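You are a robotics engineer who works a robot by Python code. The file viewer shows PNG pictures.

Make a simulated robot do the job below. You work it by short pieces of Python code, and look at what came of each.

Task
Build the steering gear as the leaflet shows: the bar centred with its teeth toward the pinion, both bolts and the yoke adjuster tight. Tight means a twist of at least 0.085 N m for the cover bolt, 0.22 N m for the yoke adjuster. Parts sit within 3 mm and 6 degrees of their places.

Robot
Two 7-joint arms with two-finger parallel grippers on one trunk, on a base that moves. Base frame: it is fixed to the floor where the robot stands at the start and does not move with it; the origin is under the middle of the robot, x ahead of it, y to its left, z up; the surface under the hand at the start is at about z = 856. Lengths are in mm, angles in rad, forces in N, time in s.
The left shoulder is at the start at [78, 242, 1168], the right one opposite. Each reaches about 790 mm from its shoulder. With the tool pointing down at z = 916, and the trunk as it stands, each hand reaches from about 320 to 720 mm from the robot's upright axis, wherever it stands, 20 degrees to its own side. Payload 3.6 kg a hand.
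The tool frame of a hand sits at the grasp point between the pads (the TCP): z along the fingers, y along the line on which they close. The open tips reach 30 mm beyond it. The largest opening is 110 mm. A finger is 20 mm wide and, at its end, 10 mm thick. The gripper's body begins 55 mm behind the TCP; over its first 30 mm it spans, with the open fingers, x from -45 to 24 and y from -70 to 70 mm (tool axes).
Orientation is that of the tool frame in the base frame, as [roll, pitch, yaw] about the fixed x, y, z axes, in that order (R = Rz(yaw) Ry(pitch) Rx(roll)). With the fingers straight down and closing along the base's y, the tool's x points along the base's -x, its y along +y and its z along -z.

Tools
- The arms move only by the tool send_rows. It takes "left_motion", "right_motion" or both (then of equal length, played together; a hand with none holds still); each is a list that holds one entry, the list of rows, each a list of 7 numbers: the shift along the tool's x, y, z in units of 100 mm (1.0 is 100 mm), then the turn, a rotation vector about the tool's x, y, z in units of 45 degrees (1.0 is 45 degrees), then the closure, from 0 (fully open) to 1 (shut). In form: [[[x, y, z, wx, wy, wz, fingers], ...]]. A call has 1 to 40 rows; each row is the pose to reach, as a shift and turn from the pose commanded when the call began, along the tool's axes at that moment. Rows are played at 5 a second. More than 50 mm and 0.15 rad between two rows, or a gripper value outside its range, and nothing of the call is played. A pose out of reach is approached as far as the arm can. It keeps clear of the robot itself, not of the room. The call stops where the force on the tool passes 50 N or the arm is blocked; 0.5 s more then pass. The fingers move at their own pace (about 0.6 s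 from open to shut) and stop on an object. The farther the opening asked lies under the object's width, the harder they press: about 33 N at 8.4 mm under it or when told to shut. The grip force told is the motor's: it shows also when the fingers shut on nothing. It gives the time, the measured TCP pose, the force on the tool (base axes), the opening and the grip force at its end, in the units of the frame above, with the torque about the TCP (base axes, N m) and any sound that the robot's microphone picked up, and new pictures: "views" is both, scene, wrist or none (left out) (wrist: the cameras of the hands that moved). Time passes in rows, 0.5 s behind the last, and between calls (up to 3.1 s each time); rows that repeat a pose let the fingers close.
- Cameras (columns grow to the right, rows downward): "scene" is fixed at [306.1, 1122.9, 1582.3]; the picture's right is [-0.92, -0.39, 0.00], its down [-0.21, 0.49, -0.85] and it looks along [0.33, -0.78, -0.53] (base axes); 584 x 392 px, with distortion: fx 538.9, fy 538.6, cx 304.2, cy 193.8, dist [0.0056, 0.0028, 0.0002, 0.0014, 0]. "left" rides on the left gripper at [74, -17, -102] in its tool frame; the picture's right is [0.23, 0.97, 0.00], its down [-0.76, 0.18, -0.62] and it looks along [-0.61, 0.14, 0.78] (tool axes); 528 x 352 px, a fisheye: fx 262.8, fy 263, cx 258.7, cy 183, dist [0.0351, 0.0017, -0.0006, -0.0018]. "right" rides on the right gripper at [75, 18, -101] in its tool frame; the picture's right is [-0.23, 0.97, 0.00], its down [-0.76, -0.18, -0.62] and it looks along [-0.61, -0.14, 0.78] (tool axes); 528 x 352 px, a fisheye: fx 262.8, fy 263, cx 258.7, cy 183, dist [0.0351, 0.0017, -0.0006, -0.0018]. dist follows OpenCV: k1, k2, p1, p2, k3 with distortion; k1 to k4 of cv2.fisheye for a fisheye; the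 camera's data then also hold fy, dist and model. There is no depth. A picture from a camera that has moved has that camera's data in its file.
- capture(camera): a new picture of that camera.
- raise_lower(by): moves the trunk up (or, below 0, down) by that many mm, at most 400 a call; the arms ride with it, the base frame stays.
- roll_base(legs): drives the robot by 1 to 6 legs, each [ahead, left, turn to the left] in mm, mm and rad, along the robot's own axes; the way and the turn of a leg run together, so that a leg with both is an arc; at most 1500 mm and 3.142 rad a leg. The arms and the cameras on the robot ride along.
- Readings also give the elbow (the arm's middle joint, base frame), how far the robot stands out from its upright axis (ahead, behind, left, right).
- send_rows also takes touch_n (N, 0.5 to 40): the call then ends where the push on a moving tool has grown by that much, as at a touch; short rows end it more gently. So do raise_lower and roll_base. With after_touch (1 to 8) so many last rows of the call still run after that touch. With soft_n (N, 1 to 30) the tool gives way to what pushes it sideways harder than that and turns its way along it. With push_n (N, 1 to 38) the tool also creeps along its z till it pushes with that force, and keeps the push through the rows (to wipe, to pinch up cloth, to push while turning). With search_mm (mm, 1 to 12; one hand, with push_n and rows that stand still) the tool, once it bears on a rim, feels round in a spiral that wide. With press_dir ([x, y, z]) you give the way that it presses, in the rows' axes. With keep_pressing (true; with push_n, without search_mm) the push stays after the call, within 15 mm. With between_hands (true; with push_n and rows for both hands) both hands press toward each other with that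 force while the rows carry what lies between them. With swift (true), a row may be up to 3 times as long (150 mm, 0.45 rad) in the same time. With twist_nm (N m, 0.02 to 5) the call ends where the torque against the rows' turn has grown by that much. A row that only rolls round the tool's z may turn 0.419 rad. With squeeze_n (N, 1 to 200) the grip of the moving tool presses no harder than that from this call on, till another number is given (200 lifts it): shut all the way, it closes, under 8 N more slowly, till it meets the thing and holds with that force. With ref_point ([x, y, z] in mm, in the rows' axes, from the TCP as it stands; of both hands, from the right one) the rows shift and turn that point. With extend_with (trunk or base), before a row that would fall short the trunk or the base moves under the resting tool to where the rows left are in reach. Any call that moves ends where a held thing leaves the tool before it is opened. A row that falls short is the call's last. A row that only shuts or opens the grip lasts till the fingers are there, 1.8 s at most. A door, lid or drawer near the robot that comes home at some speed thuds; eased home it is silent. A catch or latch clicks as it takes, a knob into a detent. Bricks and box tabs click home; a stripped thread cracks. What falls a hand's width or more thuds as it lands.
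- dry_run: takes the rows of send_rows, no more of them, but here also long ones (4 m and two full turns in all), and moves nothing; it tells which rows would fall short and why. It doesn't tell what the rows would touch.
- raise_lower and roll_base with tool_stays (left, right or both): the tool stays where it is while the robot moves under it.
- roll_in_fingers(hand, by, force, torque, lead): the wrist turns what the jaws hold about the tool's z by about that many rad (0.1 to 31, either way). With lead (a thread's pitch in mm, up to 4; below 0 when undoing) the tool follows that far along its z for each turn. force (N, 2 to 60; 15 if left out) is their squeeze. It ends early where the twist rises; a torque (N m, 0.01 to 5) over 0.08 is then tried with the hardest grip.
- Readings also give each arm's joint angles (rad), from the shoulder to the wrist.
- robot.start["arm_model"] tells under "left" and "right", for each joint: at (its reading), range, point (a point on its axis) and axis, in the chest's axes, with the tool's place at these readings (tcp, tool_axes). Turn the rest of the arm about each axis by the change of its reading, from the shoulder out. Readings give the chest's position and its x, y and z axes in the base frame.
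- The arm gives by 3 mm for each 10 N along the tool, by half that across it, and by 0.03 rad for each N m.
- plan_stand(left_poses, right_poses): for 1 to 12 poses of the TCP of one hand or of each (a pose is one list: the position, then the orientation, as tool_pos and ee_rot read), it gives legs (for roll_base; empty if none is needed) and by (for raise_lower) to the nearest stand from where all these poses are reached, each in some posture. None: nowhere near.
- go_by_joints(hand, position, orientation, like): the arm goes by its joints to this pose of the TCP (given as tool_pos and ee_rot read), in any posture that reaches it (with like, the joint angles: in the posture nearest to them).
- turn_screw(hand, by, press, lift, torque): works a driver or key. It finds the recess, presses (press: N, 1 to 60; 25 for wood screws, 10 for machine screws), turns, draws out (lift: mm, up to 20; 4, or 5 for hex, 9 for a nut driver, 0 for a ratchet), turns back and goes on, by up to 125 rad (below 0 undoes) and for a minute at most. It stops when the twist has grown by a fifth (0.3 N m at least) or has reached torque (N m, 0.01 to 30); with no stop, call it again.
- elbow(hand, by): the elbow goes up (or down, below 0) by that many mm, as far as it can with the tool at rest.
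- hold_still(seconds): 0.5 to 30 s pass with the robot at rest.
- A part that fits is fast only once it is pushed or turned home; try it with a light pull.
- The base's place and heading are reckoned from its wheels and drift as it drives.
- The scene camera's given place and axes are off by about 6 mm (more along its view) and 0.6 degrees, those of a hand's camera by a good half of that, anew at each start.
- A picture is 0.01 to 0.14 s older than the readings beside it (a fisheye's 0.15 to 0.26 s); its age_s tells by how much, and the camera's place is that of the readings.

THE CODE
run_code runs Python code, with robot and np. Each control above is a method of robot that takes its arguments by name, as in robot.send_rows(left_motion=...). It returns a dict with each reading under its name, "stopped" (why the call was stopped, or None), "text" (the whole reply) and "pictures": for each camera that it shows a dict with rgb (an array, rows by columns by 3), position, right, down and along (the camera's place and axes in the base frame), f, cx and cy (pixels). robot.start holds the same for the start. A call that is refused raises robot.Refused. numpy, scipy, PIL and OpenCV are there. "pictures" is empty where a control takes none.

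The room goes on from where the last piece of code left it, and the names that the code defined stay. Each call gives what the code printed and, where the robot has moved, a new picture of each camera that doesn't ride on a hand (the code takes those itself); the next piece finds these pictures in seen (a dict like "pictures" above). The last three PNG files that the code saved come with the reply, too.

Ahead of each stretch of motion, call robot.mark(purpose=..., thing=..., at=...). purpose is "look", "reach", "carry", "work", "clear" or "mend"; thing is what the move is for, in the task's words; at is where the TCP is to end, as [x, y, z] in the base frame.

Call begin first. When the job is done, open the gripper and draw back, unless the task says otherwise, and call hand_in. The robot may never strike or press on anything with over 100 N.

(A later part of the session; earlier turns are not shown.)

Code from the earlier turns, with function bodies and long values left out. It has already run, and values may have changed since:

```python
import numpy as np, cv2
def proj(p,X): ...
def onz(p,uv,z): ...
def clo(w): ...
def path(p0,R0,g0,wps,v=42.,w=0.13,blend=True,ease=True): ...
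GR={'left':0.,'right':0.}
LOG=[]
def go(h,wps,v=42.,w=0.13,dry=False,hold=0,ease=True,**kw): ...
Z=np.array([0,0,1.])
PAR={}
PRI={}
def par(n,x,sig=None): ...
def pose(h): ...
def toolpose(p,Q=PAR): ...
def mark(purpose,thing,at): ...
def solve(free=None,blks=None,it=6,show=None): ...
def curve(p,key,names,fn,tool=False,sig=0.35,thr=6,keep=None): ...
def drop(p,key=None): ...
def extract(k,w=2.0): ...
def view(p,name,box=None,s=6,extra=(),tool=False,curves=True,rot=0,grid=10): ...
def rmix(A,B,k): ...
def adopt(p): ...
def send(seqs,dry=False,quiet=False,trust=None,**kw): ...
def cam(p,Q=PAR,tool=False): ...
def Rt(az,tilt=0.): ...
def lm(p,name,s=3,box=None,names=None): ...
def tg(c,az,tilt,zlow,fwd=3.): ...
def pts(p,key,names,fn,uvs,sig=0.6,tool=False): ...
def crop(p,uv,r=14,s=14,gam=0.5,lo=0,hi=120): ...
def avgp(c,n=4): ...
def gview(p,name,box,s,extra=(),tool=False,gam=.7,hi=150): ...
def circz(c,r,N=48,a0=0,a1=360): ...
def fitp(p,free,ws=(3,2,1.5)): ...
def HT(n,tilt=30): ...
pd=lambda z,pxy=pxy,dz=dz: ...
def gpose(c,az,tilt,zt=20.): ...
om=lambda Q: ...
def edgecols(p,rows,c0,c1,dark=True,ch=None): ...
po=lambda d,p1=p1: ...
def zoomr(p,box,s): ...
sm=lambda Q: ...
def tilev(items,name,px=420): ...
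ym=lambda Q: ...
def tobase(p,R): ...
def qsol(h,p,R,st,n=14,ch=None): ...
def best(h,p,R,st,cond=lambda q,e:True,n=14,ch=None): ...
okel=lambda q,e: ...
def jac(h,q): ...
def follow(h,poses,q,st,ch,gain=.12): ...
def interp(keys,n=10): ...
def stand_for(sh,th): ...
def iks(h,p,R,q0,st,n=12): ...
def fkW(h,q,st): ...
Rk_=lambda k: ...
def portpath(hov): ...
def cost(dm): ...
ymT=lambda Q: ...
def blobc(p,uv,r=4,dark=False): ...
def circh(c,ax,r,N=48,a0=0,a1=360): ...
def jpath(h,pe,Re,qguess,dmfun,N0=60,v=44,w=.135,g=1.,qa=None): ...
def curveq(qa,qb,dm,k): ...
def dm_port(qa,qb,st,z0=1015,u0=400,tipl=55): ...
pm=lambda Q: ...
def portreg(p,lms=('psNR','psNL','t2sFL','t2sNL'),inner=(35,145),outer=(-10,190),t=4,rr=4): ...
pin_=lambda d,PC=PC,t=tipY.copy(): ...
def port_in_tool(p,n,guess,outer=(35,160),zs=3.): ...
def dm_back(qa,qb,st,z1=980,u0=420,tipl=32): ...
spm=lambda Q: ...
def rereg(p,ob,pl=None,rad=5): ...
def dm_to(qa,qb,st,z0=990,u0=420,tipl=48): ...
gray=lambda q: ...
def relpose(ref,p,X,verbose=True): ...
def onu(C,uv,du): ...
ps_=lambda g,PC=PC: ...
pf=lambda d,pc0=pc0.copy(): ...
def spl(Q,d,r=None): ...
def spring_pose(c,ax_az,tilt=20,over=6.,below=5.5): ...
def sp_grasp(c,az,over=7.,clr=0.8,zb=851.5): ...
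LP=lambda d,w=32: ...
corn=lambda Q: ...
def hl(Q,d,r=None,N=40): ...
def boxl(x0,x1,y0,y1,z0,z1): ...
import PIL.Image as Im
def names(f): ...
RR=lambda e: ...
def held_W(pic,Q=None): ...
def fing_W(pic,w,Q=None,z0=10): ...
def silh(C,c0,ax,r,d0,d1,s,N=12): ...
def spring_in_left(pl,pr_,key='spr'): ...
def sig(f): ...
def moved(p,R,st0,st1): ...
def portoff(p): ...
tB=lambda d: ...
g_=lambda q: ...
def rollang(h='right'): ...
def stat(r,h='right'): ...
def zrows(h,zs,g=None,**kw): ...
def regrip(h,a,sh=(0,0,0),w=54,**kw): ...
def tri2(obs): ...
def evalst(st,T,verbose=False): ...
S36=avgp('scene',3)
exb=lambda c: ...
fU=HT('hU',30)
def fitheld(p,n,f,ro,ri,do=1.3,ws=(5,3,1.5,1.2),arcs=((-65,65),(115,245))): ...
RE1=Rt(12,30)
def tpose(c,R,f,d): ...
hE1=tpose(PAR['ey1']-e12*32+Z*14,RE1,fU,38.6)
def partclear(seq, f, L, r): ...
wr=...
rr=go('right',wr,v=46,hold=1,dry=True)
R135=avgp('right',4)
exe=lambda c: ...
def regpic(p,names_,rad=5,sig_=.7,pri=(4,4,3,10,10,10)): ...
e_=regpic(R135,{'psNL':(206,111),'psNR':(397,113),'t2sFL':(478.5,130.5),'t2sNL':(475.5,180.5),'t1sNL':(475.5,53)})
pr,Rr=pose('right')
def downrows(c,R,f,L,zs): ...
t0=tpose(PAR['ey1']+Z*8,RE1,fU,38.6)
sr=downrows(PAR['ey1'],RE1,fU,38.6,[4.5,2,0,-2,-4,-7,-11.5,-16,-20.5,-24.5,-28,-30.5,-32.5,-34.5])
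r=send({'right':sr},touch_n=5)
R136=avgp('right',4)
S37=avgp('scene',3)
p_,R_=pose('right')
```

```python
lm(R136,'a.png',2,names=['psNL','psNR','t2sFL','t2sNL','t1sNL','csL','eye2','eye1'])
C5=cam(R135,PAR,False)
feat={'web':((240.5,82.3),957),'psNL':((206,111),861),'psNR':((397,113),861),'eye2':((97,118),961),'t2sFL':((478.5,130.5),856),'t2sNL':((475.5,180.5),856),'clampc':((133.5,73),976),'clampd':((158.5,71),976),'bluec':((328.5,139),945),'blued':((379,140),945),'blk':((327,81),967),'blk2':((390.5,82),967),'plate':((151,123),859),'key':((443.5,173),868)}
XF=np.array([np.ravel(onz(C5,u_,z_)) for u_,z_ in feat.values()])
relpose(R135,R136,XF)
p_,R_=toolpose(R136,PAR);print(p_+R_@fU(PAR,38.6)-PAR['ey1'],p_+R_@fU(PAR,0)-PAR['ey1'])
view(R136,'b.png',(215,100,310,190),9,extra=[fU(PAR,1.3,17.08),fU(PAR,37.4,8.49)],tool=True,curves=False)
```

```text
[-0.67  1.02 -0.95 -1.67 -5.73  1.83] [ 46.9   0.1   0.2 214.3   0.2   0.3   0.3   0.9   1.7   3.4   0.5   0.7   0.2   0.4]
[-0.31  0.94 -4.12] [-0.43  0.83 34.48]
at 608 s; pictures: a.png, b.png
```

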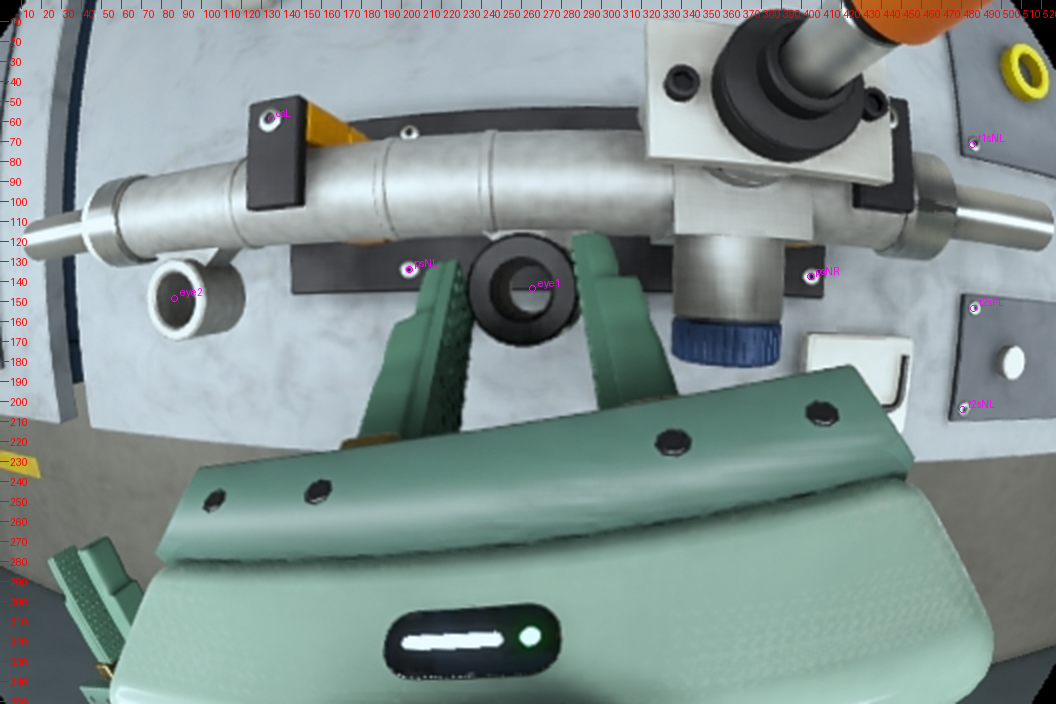

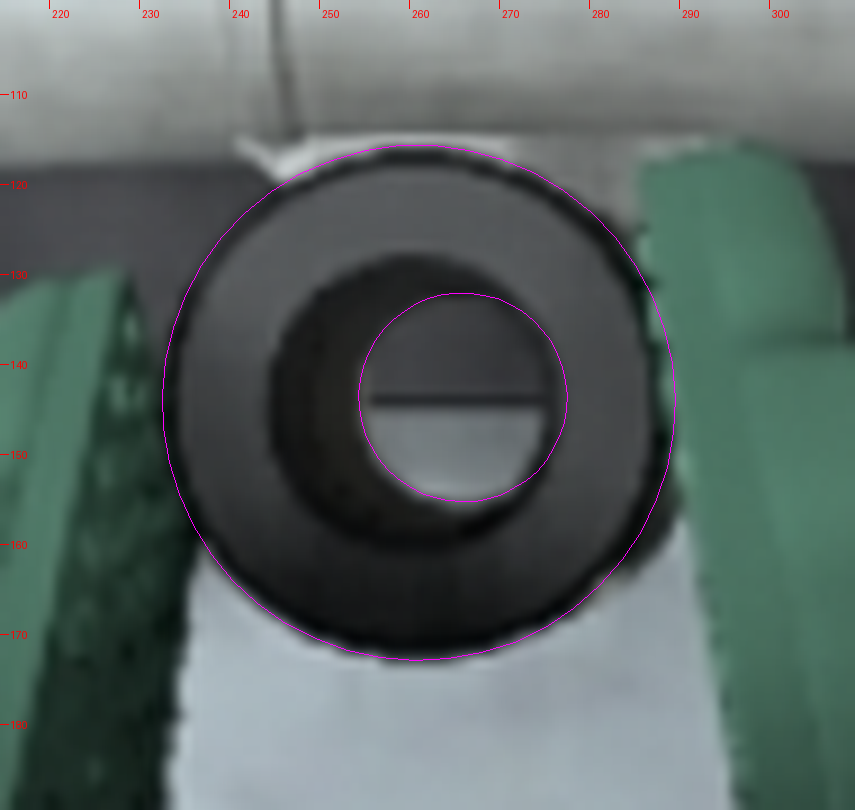

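```python
pr,Rr=pose('right')
dz=[1,3,5.5,8,11,14.5,18,21.5,25,28,30.5,33,35.5,38]
sr=[(pr+np.array([0,-.6,0])-Z*z_,Rr,1.0) for z_ in dz]
mark('work','mounting bush',pr-Z*27)
r=send({'right':sr},touch_n=20)
print([l for l in r['text'].split('\n') if 'sound' in l or 'heard' in l])
R137=avgp('right',4);S38=avgp('scene',3)
p_,R_=pose('right');print(p_+R_@fU(PAR,38.6)-PAR['ey1'])
view(R137,'b.png',(205,90,320,195),8,extra=[fU(PAR,1.3,17.08),fU(PAR,37.4,8.49)],tool=True,curves=False)
Im.fromarray(cv2.resize(S38['rgb'][230:295,285:350],None,fx=12,fy=12,interpolation=cv2.INTER_CUBIC)).save('c.png')
```

```text
[right] read [ 395.66  592.23 1016.86] est [ 398.68  594.65 1016.86] miss [-3.1  -2.25 34.11] [ 0.03  0.26 -0.18] F [ 0.21 -1.42  0.7 ]
t 609.5 stopped: stopped in row 7 (right hand): the force on the tool changed by as much as was asked; the commanded pose now lies on the row's line, as far along as the tool got
  right F [ 0.21 -1.42  0.7 ] T [-0.06  0.01 -0.02] w 32.0 gf 32.4 q [ 1.64  0.2  -1.42  1.82  1.93 -2.41 -0.4 ]
[]
[ 0.   -0.6  -7.13]
at 610 s; pictures: scene, b.png, c.png
```

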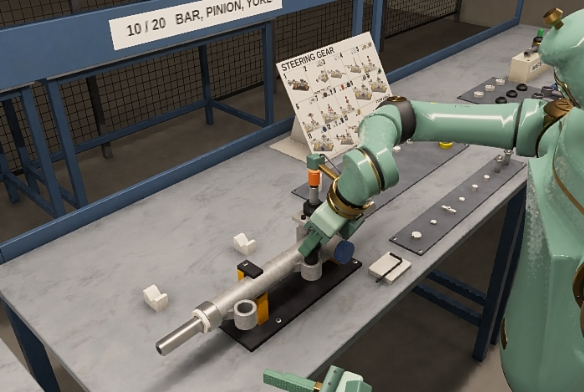

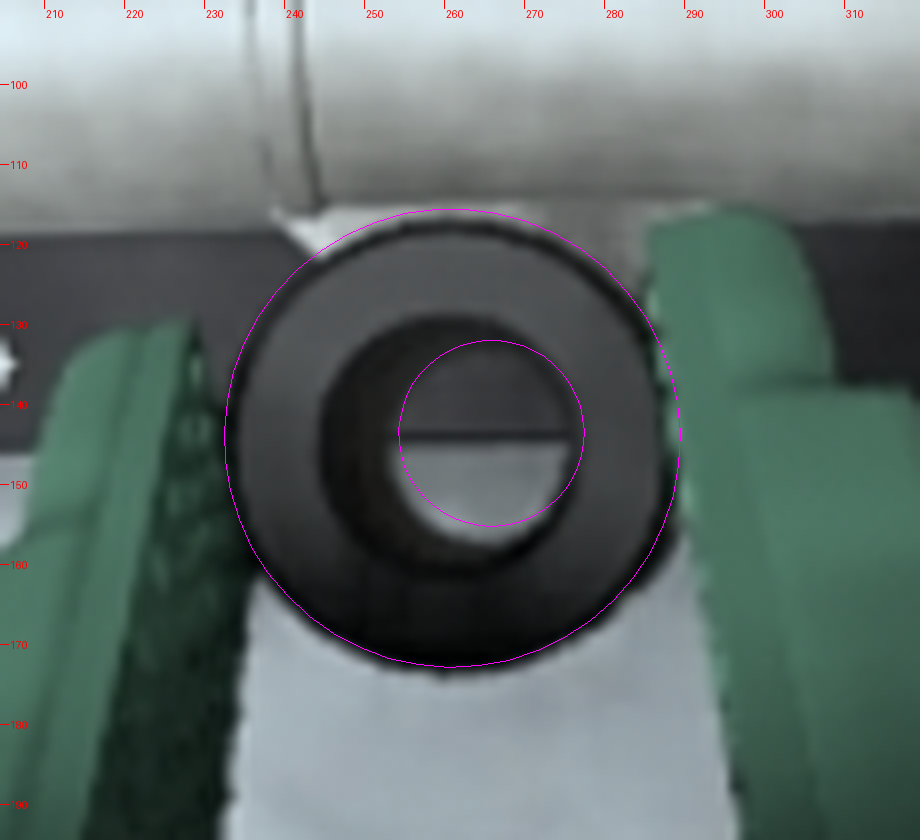

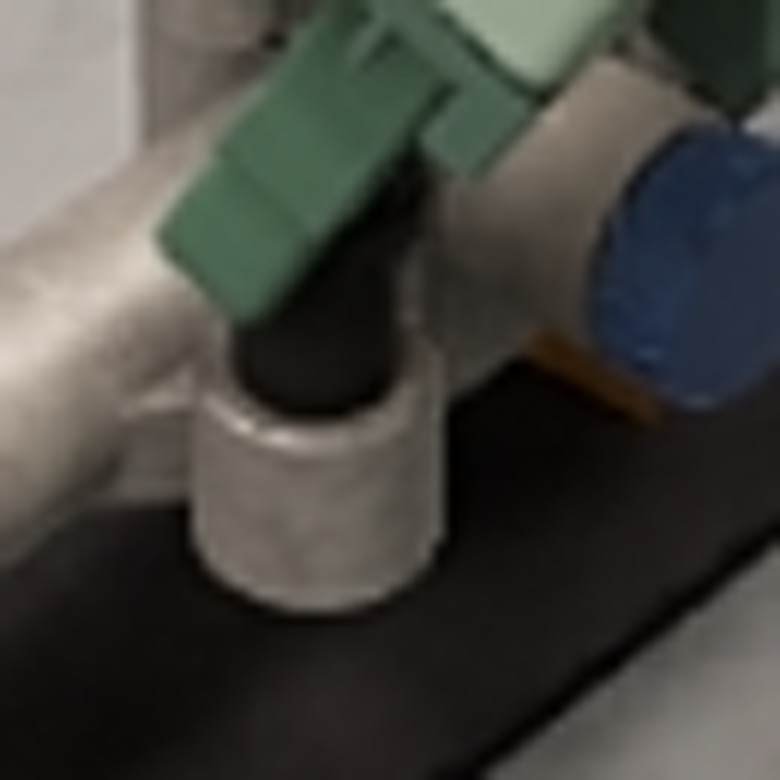

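```python
XF2=XF[[1,2,4,5,6,7,10,11,12]]
relpose(R135,R136,XF2);relpose(R136,R137,XF2)
def refit_held(p):
    par('hU2',PAR['hU'].copy(),[2,1,3,80,80])
    for i_,(a0,a1) in enumerate(((-65,40),(130,245))): curve(p,'ho%d'%i_,['hU2'],lambda Q,C,a0=a0,a1=a1:fU2(Q,1.3,17.08,24,a0,a1),tool=True)
    curve(p,'hi',['hU2'],lambda Q,C:fU2(Q,0,9.69,20,-100,60),tool=True)
    curve(p,'hb',['hU2'],lambda Q,C:fU2(Q,37.4,8.49,16,-200,-100),tool=True)
    for w_ in (3,2,1.5):
        for k in ('hb','ho0','ho1','hi'): extract((p['id'],k),w_)
        solve(['hU2'])
    p_,R_=toolpose(p,PAR);print('hU2',PAR['hU2'],'bottom',p_+R_@fU2(PAR,38.6)-PAR['ey1'],'top',p_+R_@fU2(PAR,0)-PAR['ey1'])
    for k in ('hb','ho0','ho1','hi'): pass
fU2=HT('hU2',30)
refit_held(R136);drop(R136);relpose(R135,R136,XF2,False)
refit_held(R137)
view(R137,'b.png',(215,100,310,190),9,tool=True)
for q,n_ in ((S37,'a.png'),(S38,'c.png')): gview(q,n_,(295,245,330,285),22,gam=.5,hi=200)
```

```text
[-1.23  0.62 -0.68 -0.05 -8.68  1.57] [0.1 0.1 0.1 0.2 0.3 0.5 1.  0.3 0.1]
[-0.33  0.41 -1.03 -5.   -3.27 -7.19] [0.1 0.1 0.1 0.2 0.1 0.2 0.1 0.1 0.1]
hU2 [-2.75 -0.28 26.13  6.52 -5.71] bottom [-0.9   0.69 -3.77] top [-0.97  0.49 34.83]
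hU2 [ -2.87  -0.2   25.37  26.31 -21.04] bottom [-1.52 -0.06 -7.49] top [-0.65 -0.7  31.1 ]
at 610 s; pictures: b.png, a.png, c.png
```

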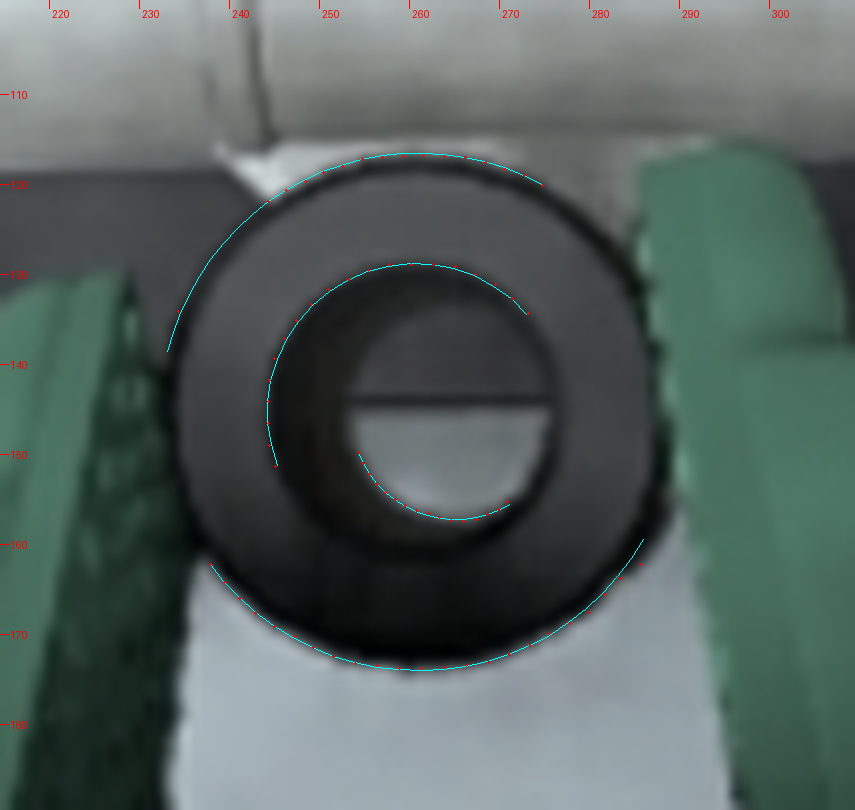

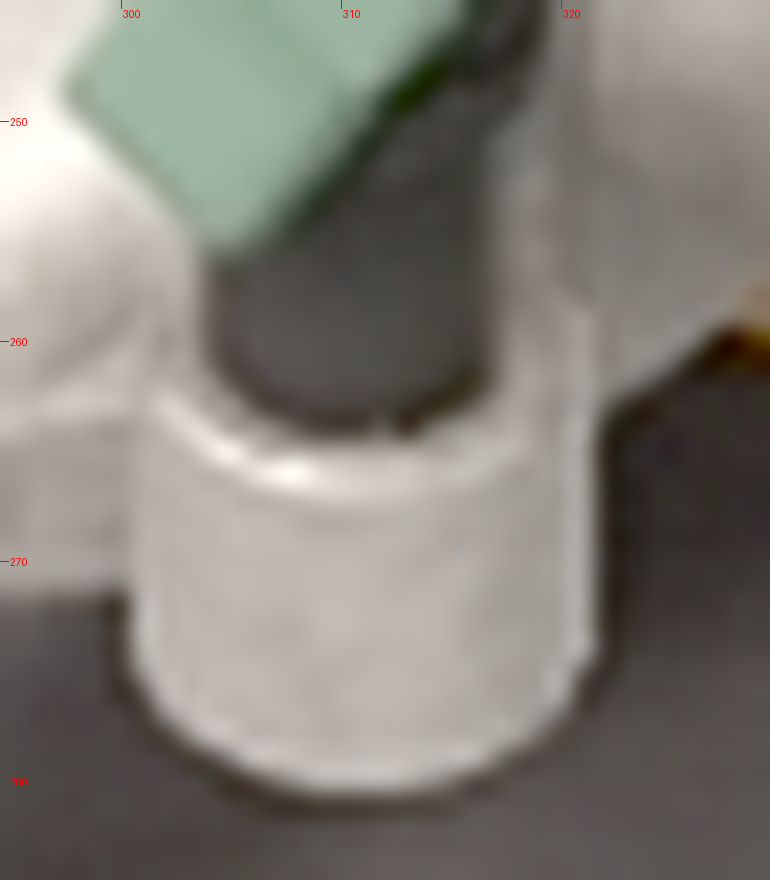

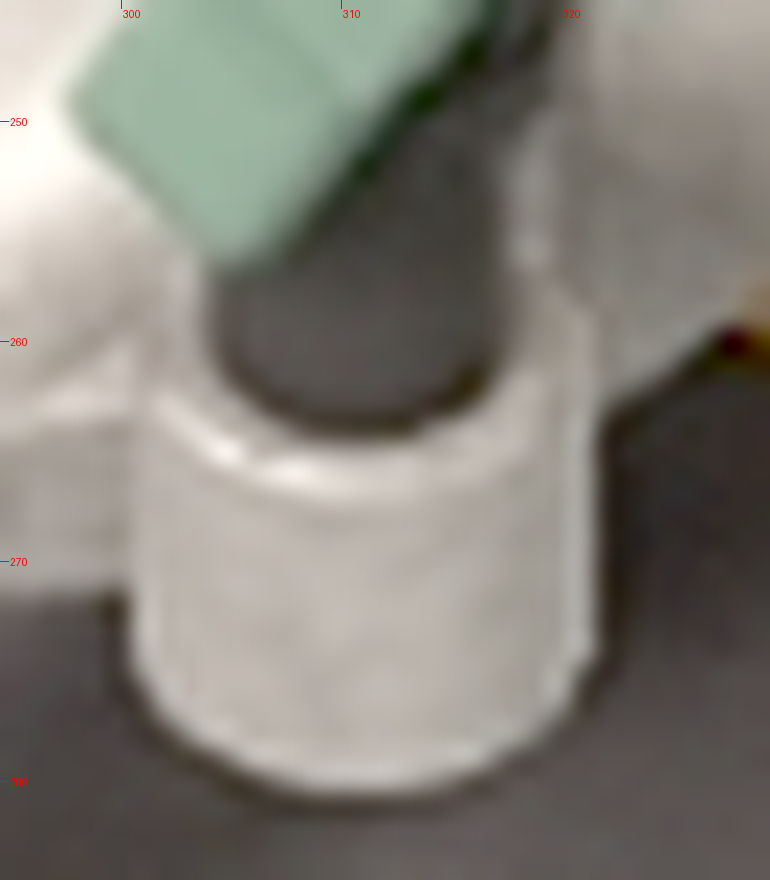

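```python
pr,Rr=pose('right')
dz=[.5,2.5,5,7.5,10.5,13.5,16.5,19.5,22,24.5,27,29.5,32,34]
sr=[(pr+np.array([-.8,.6,0])-Z*z_,Rr,1.0) for z_ in dz]
r=send({'right':sr},touch_n=22)
print([l for l in r['text'].split('\n') if 'sound' in l or 'heard' in l])
R138=avgp('right',4);S39=avgp('scene',3)
p_,R_=pose('right');print(p_+R_@fU(PAR,38.6)-PAR['ey1'])
view(R138,'b.png',(205,90,320,195),8,extra=[fU(PAR,1.3,17.08),fU(PAR,37.4,8.49)],tool=True,curves=False)
gview(S39,'c.png',(290,238,335,285),20,gam=.5,hi=200)
```

```text
[right] read [396.19 590.98 994.16] est [397.88 595.25 994.16] miss [-1.83 -4.19 11.31] [-0.3  -0.15 -0.18] F [-0.36 -2.17  3.  ]
t 613.0 stopped: stopped in row 14 (right hand): the force on the tool changed by as much as was asked; the commanded pose now lies on the row's line, as far along as the tool got
  right F [-0.36 -2.17  3.  ] T [-0.1  -0.05 -0.04] w 32.0 gf 32.7 q [ 1.59  0.19 -1.44  1.82  1.85 -2.39 -0.42]
[]
[ -0.8    0.   -29.83]
at 613 s; pictures: scene, b.png, c.png
```

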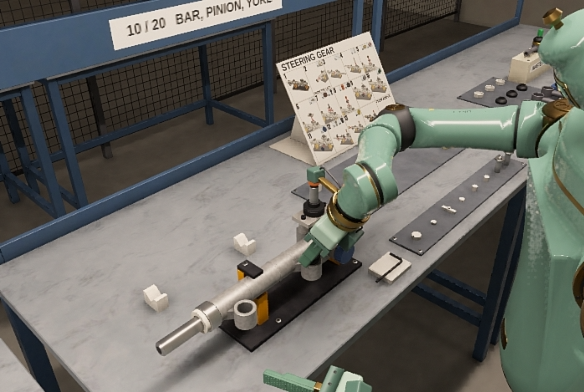

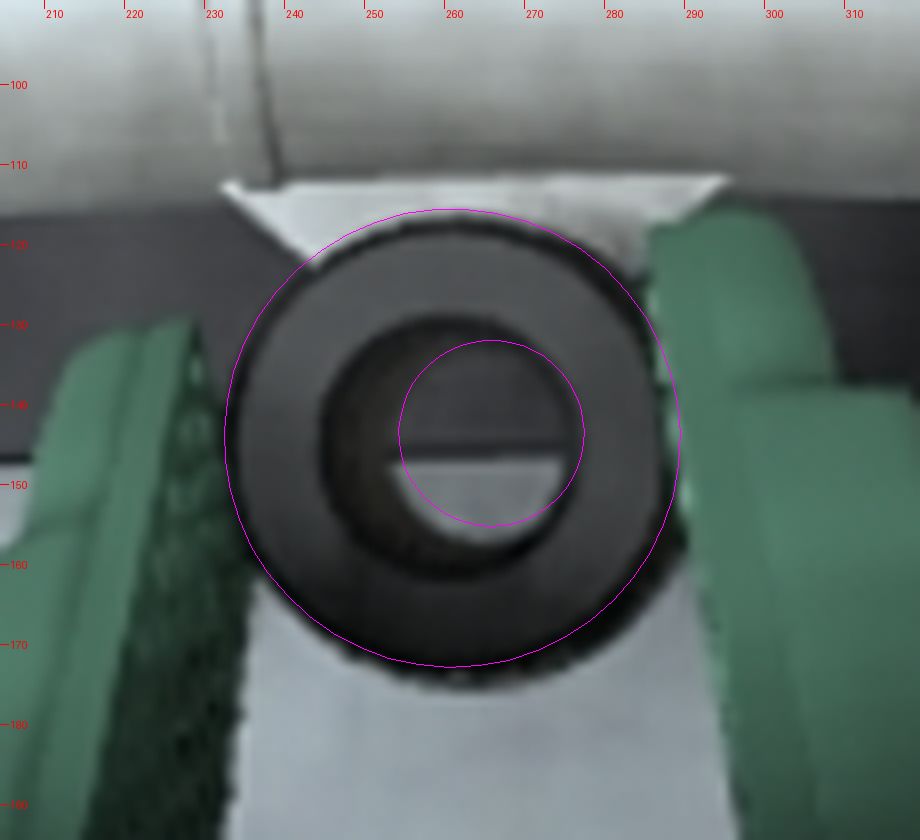

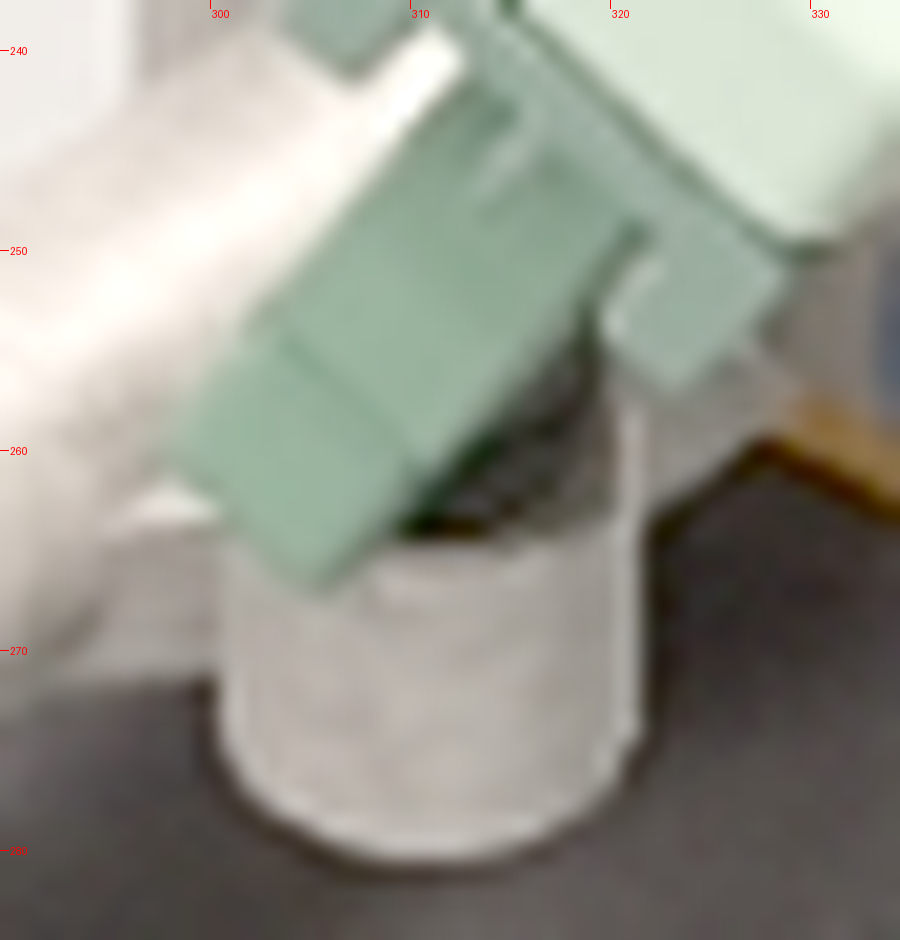

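```python
print(r['text'][-400:])
relpose(R137,R138,XF[[1,2,4,6,7,10,11,12]])
refit_held(R138)
p_,R_=toolpose(R138,PAR);print('finger corner z',(p_+R_@[-10,0,30.3])[2]-PAR['ey1'][2])
view(R138,'b.png',(215,100,310,190),9,tool=True)
print([ (i_,l) for i_,x_ in enumerate(LOG) for l in x_['text'].split('\n') if 'snap' in l or 'click' in l or 'thud' in l])
```

```text
, up): [-280.0, 483.0]
robot x, y, heading: [84.9, 358.0, 0.136]
stands out: [525.0, 312.0, 604.0, 328.0]
chest position: [143.7, 366.6, 1167.6]
chest axes: [[0.9771, 0.1329, -0.1663], [-0.1348, 0.9909, 0.0001], [0.1647, 0.0223, 0.9861]]
stopped in row 14 (right hand): the force on the tool changed by as much as was asked; the commanded pose now lies on the row's line, as far along as the tool got
[  1.78   4.47   0.12  -1.96 -12.44  -2.12] [0.2 0.3 0.4 0.4 0.7 0.4 0.8 0.4]
hU2 [ -2.64  -0.14  24.96  25.93 -20.71] bottom [ -1.15   0.16 -28.44] top [-0.75 -0.39 10.15]
finger corner z 1.7925093559288143
[(93, 'heard: snap'), (130, 'heard: snap'), (133, 'heard: snap'), (138, 'heard: snap'), (155, 'heard: thud')]
at 613 s; pictures: b.png
```

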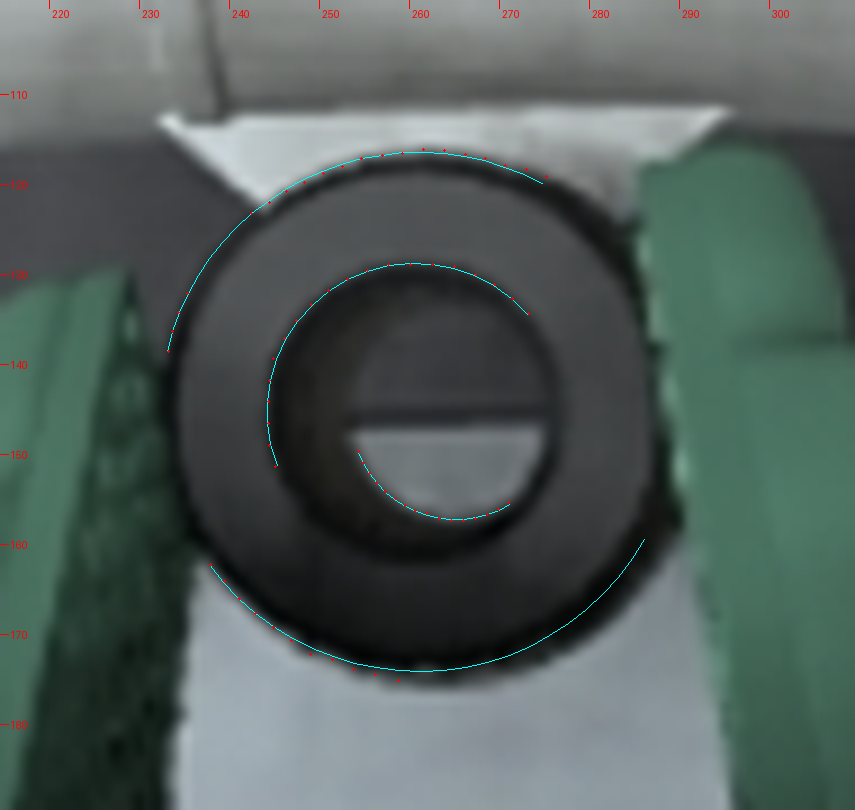

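```python
pr,Rr=pose('right')
g44=clo(44)
mark('clear','mounting bush',pr+Z*14)
r=send({'right':[(pr,Rr,g44),(pr+Z*5,Rr,g44),(pr+Z*13,Rr,g44)]})
R139=avgp('right',4);S40=avgp('scene',6)
Im.fromarray(np.hstack([crop(q,(311,264),24,16,.5,0,200) for q in (S39,S40)])).save('c.png')
view(R139,'b.png',(205,90,320,195),8,curves=False)
```

```text
[right] read [ 395.71  592.93 1004.36] est [ 397.67  595.01 1006.88] miss [-2.25 -2.25 -2.79] [-0.39  0.65 -0.32] F [0.96 0.58 0.5 ]
t 614.2 stopped: None
  right F [0.96 0.58 0.5 ] T [-0.02  0.   -0.01] w 43.9 gf 0.2 q [ 1.63  0.2  -1.44  1.82  1.9  -2.39 -0.42]
at 614 s; pictures: scene, c.png, b.png
```

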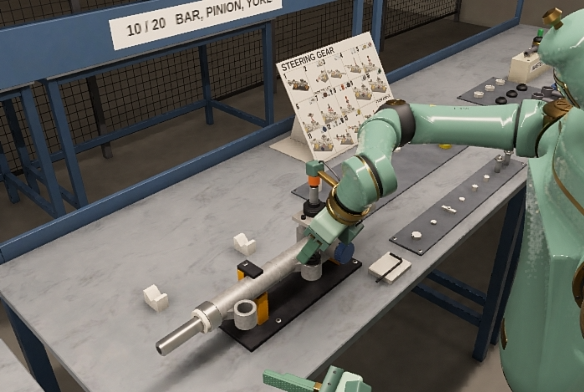

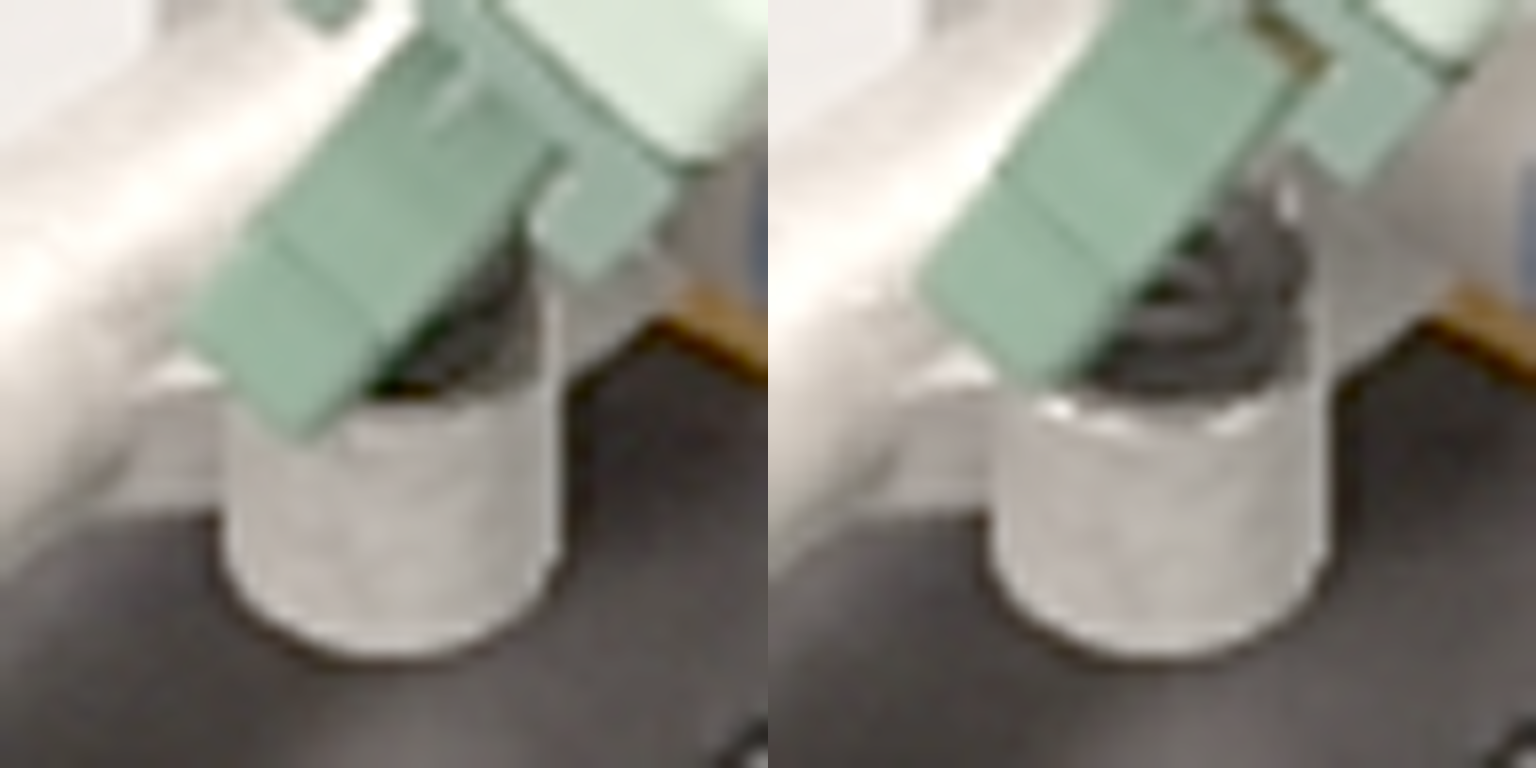

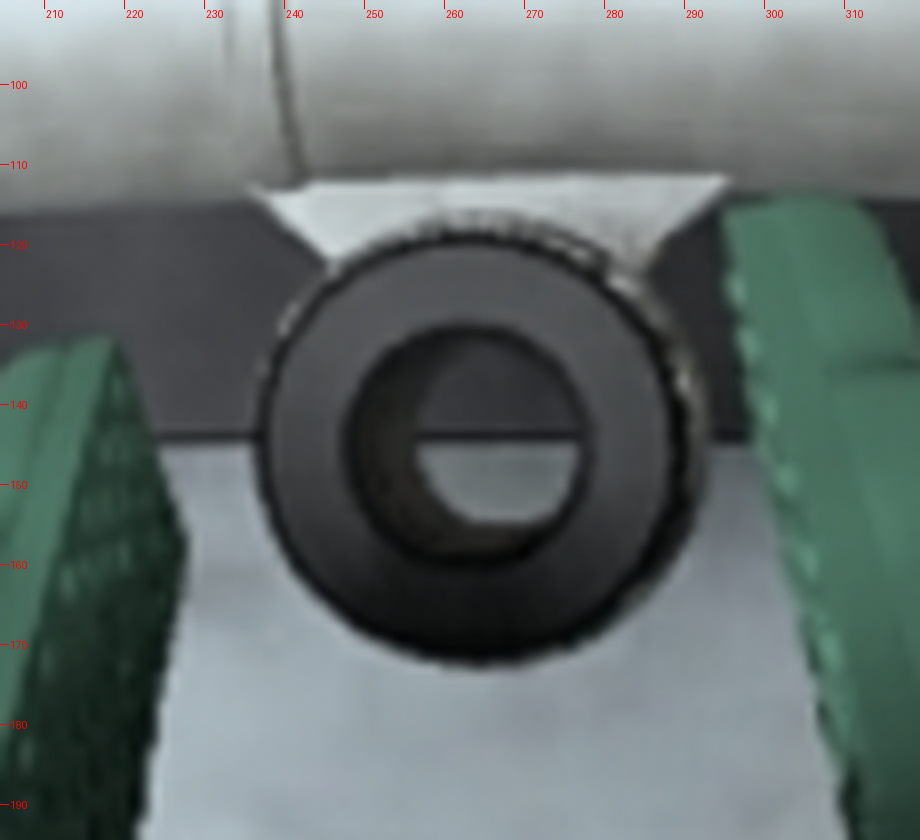

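```python
e1_=PAR['ey1']
exS=[circz(e1_-Z*1.3,19),circz(e1_-Z*31,19)]
gview(S36,'a.png',(295,245,330,285),20,extra=exS+[circz(e1_,14.2)],gam=.6,hi=220)
gview(S40,'c.png',(295,245,330,285),20,extra=exS+[circz(e1_+Z*7.5,15.8),circz(e1_+Z*.8,17,30,60,240)],gam=.5,hi=200)
relpose(R138,R139,XF[[1,2,4,6,7,10,11,12]])
par('bs1',e1_+Z*7.5,[1,1,4])
curve(R139,'bi',['bs1'],lambda Q,C:circz(Q['bs1'],9.69,30,-90,130))
curve(R139,'bo',['bs1'],lambda Q,C:circz(Q['bs1'],15.8,30,-80,100))
fitp(R139,['bs1'],ws=(2,1.5,1));print(PAR['bs1']-e1_)
view(R139,'b.png',(225,105,305,185),11)
view(R135,'tmp.png',(225,105,305,185),11,extra=[fU(PAR,0,15.8)],tool=True,curves=False)
```

```text
[-0.18  0.82 -5.15 -3.02 -8.04 -4.38] [0.1 0.1 0.1 0.1 0.3 0.3 0.1 0.2]
{'bs1': array([408.36, 597.72, 971.19])}
[-0.67 -0.17  9.86]
at 614 s; pictures: c.png, b.png, tmp.png
```

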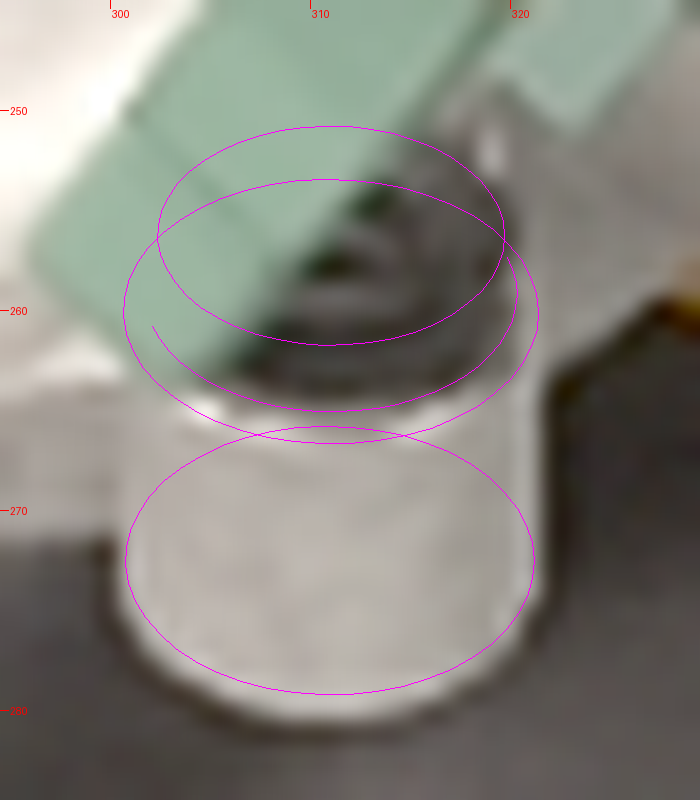

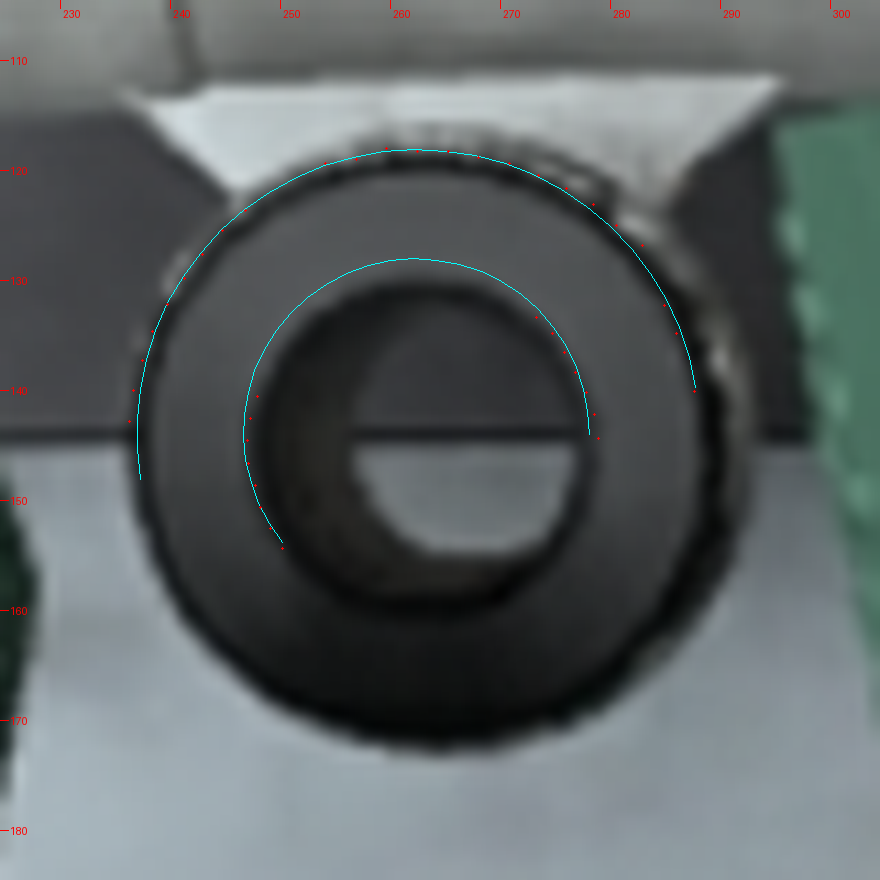

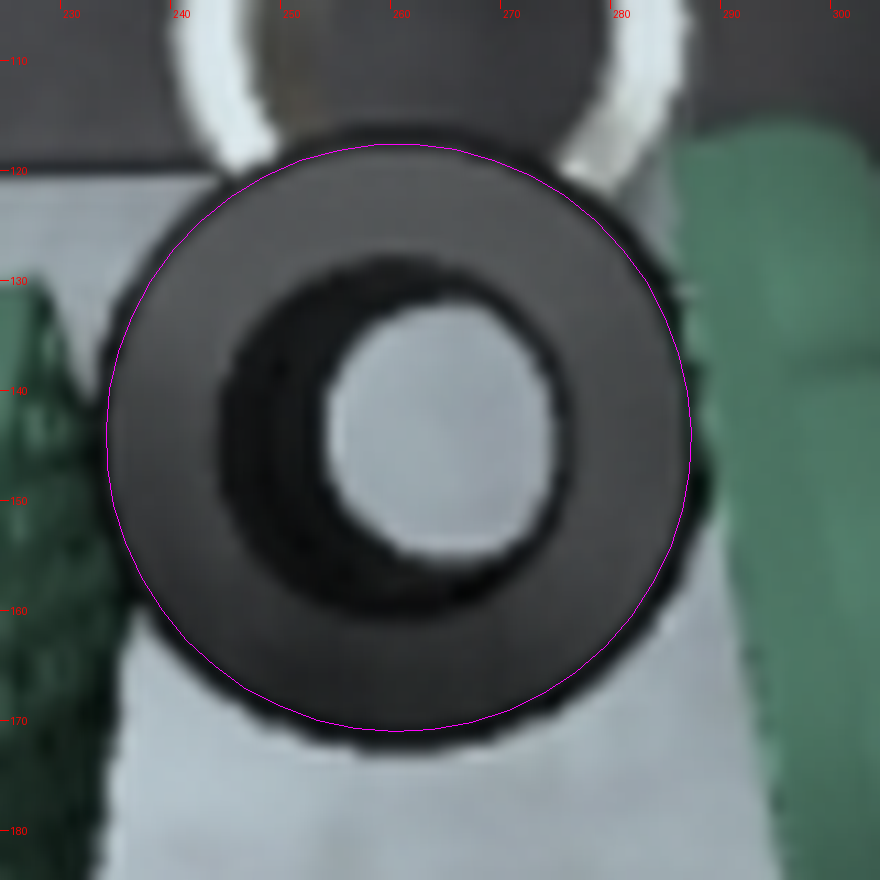

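```python
drop(R139);pr,Rr=pose('right')
g20=clo(20)
sr=[(pr+Z*3,Rr,g44),(pr+Z*4,Rr,g20),(pr+Z*4,Rr,g20)]+[(pr-Z*z_,Rr,g20) for z_ in (0,3,5.5,8,10.5,13,15.5,18,20.5,23)]
mark('work','mounting bush',pr-Z*6)
r=send({'right':sr},touch_n=28)
print([l for l in r['text'].split('\n') if 'heard' in l])
R140=avgp('right',4);S41=avgp('scene',6)
Im.fromarray(np.hstack([crop(q,(311,264),24,16,.5,0,200) for q in (S40,S41)])).save('c.png')
view(R140,'b.png',(205,90,320,195),8,curves=False)
```

```text
[right] read [ 395.93  594.21 1002.36] est [ 397.67  595.01 1002.36] miss [-1.76 -0.71 18.49] [ 0.15 -0.39 -0.2 ] F [ 0.81 -0.44  5.  ]
t 617.0 stopped: stopped in row 11 (right hand): the force on the tool changed by as much as was asked; the commanded pose now lies on the row's line, as far along as the tool got
  right F [ 0.81 -0.44  5.  ] T [ 0.04 -0.05 -0.03] w 20.3 gf 0.4 q [ 1.62  0.19 -1.45  1.82  1.87 -2.38 -0.42]
  > heard: snap
['heard: snap']
at 617 s; pictures: scene, c.png, b.png
```

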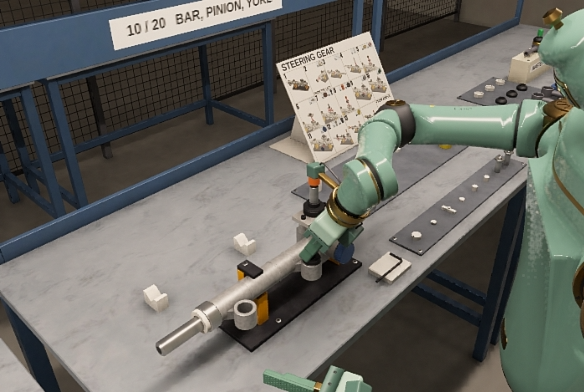

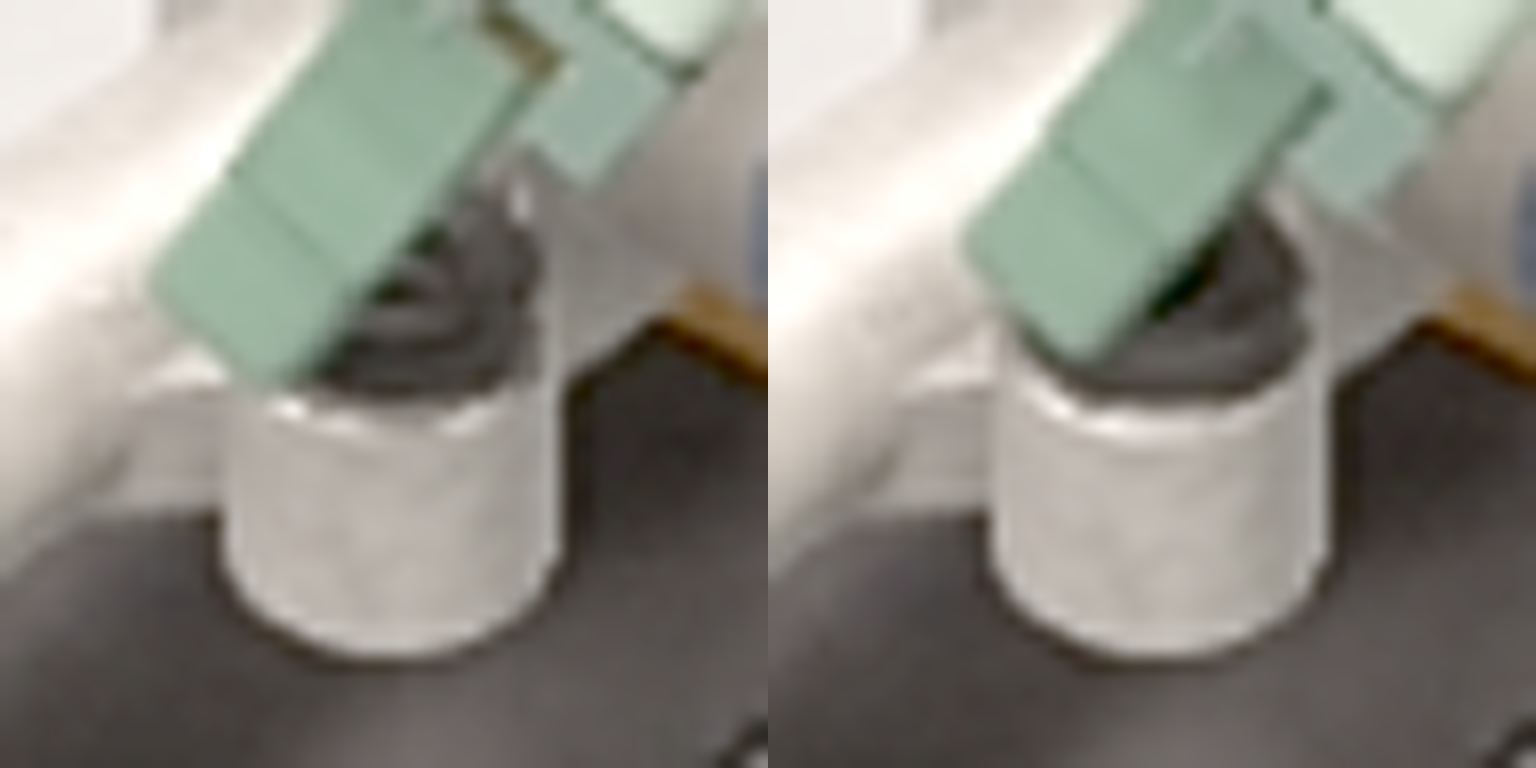

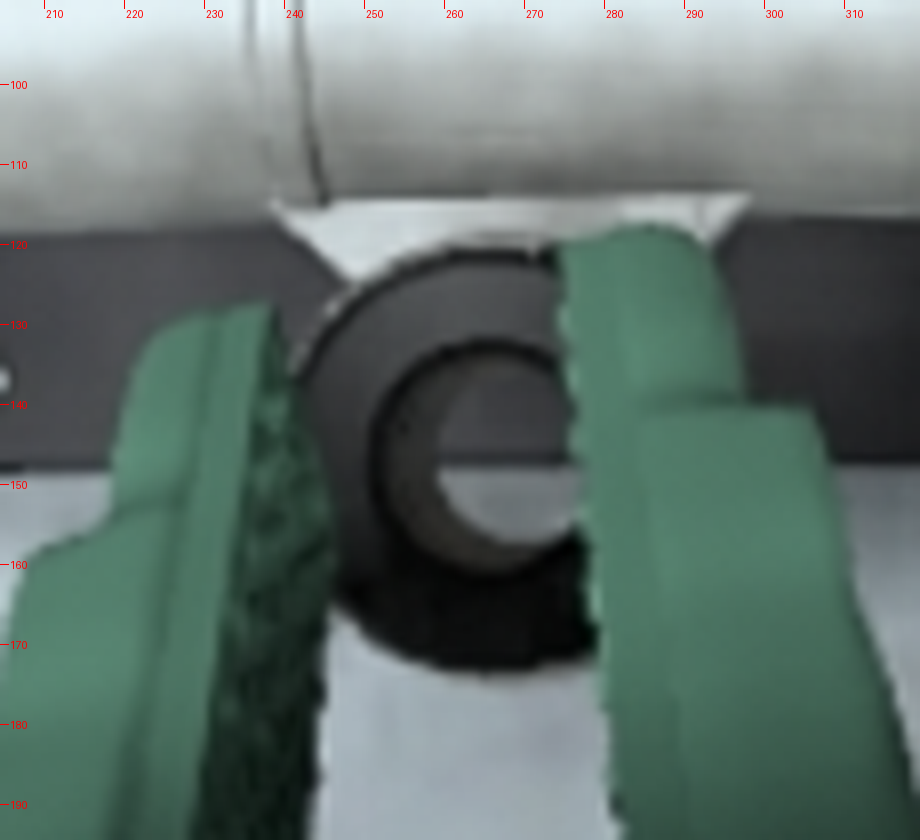

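```python
pr,Rr=pose('right')
gb2,Rb2=tg([686.5,26.9,893],-18,30,887.5,1.)
hb2=gb2+Z*50
g46=clo(46)
wr=[(pr+Z*22+[-10,-8,0],Rr,clo(26)),(np.array([378,510,1040.]),Rt(3,19),clo(36)),(np.array([445,385,1035.]),Rt(-8,10),g46),(np.array([575,185,1005.]),Rt(-15,18),g46),(hb2,Rb2,g46)]
sr=path(pr,Rr,GR['right'],wr,v=48)
fE=lambda Q,d:np.array([0,0,20.])
print(partclear(sr,fE,0,10))
rr=go('right',wr,v=48,hold=1,dry=True)
assert 'every row' in rr['text']
mark('reach','mounting bush',gb2)
r=go('right',wr,v=48,hold=1)
R141=avgp('right',4)
lm(R141,'a.png',2)
c_=np.array([686.5,26.9,893.1])
gview(R141,'b.png',(230,105,305,180),11,extra=[circz(c_,9.69),circz(c_-Z*1.3,17.08)],gam=.6,hi=130)
```

```text
[(28, 7), (33, 4), (41, 4), (28, 7), (27, 5), (36, 3), (43, 2), (56, 2), (88, 2), (129, 2), (161, 2), (191, 2), (224, 2), (261, 2), (291, 2), (304, 2)]
every row is in reach
  [right] read [679.45  25.74 968.54] est [679.45  28.15 968.31] miss [-0.12 -3.45  0.34] [-0.09  0.42  0.37] F [-1.19 -0.24  0.2 ]
t 620.7 stopped: None
  right F [-1.19 -0.24  0.2 ] T [0.   0.02 0.06] w 46.1 gf 0.0 q [ 1.23  1.58 -1.17  1.6   1.53 -1.35 -1.8 ]
at 621 s; pictures: scene, a.png, b.png
```

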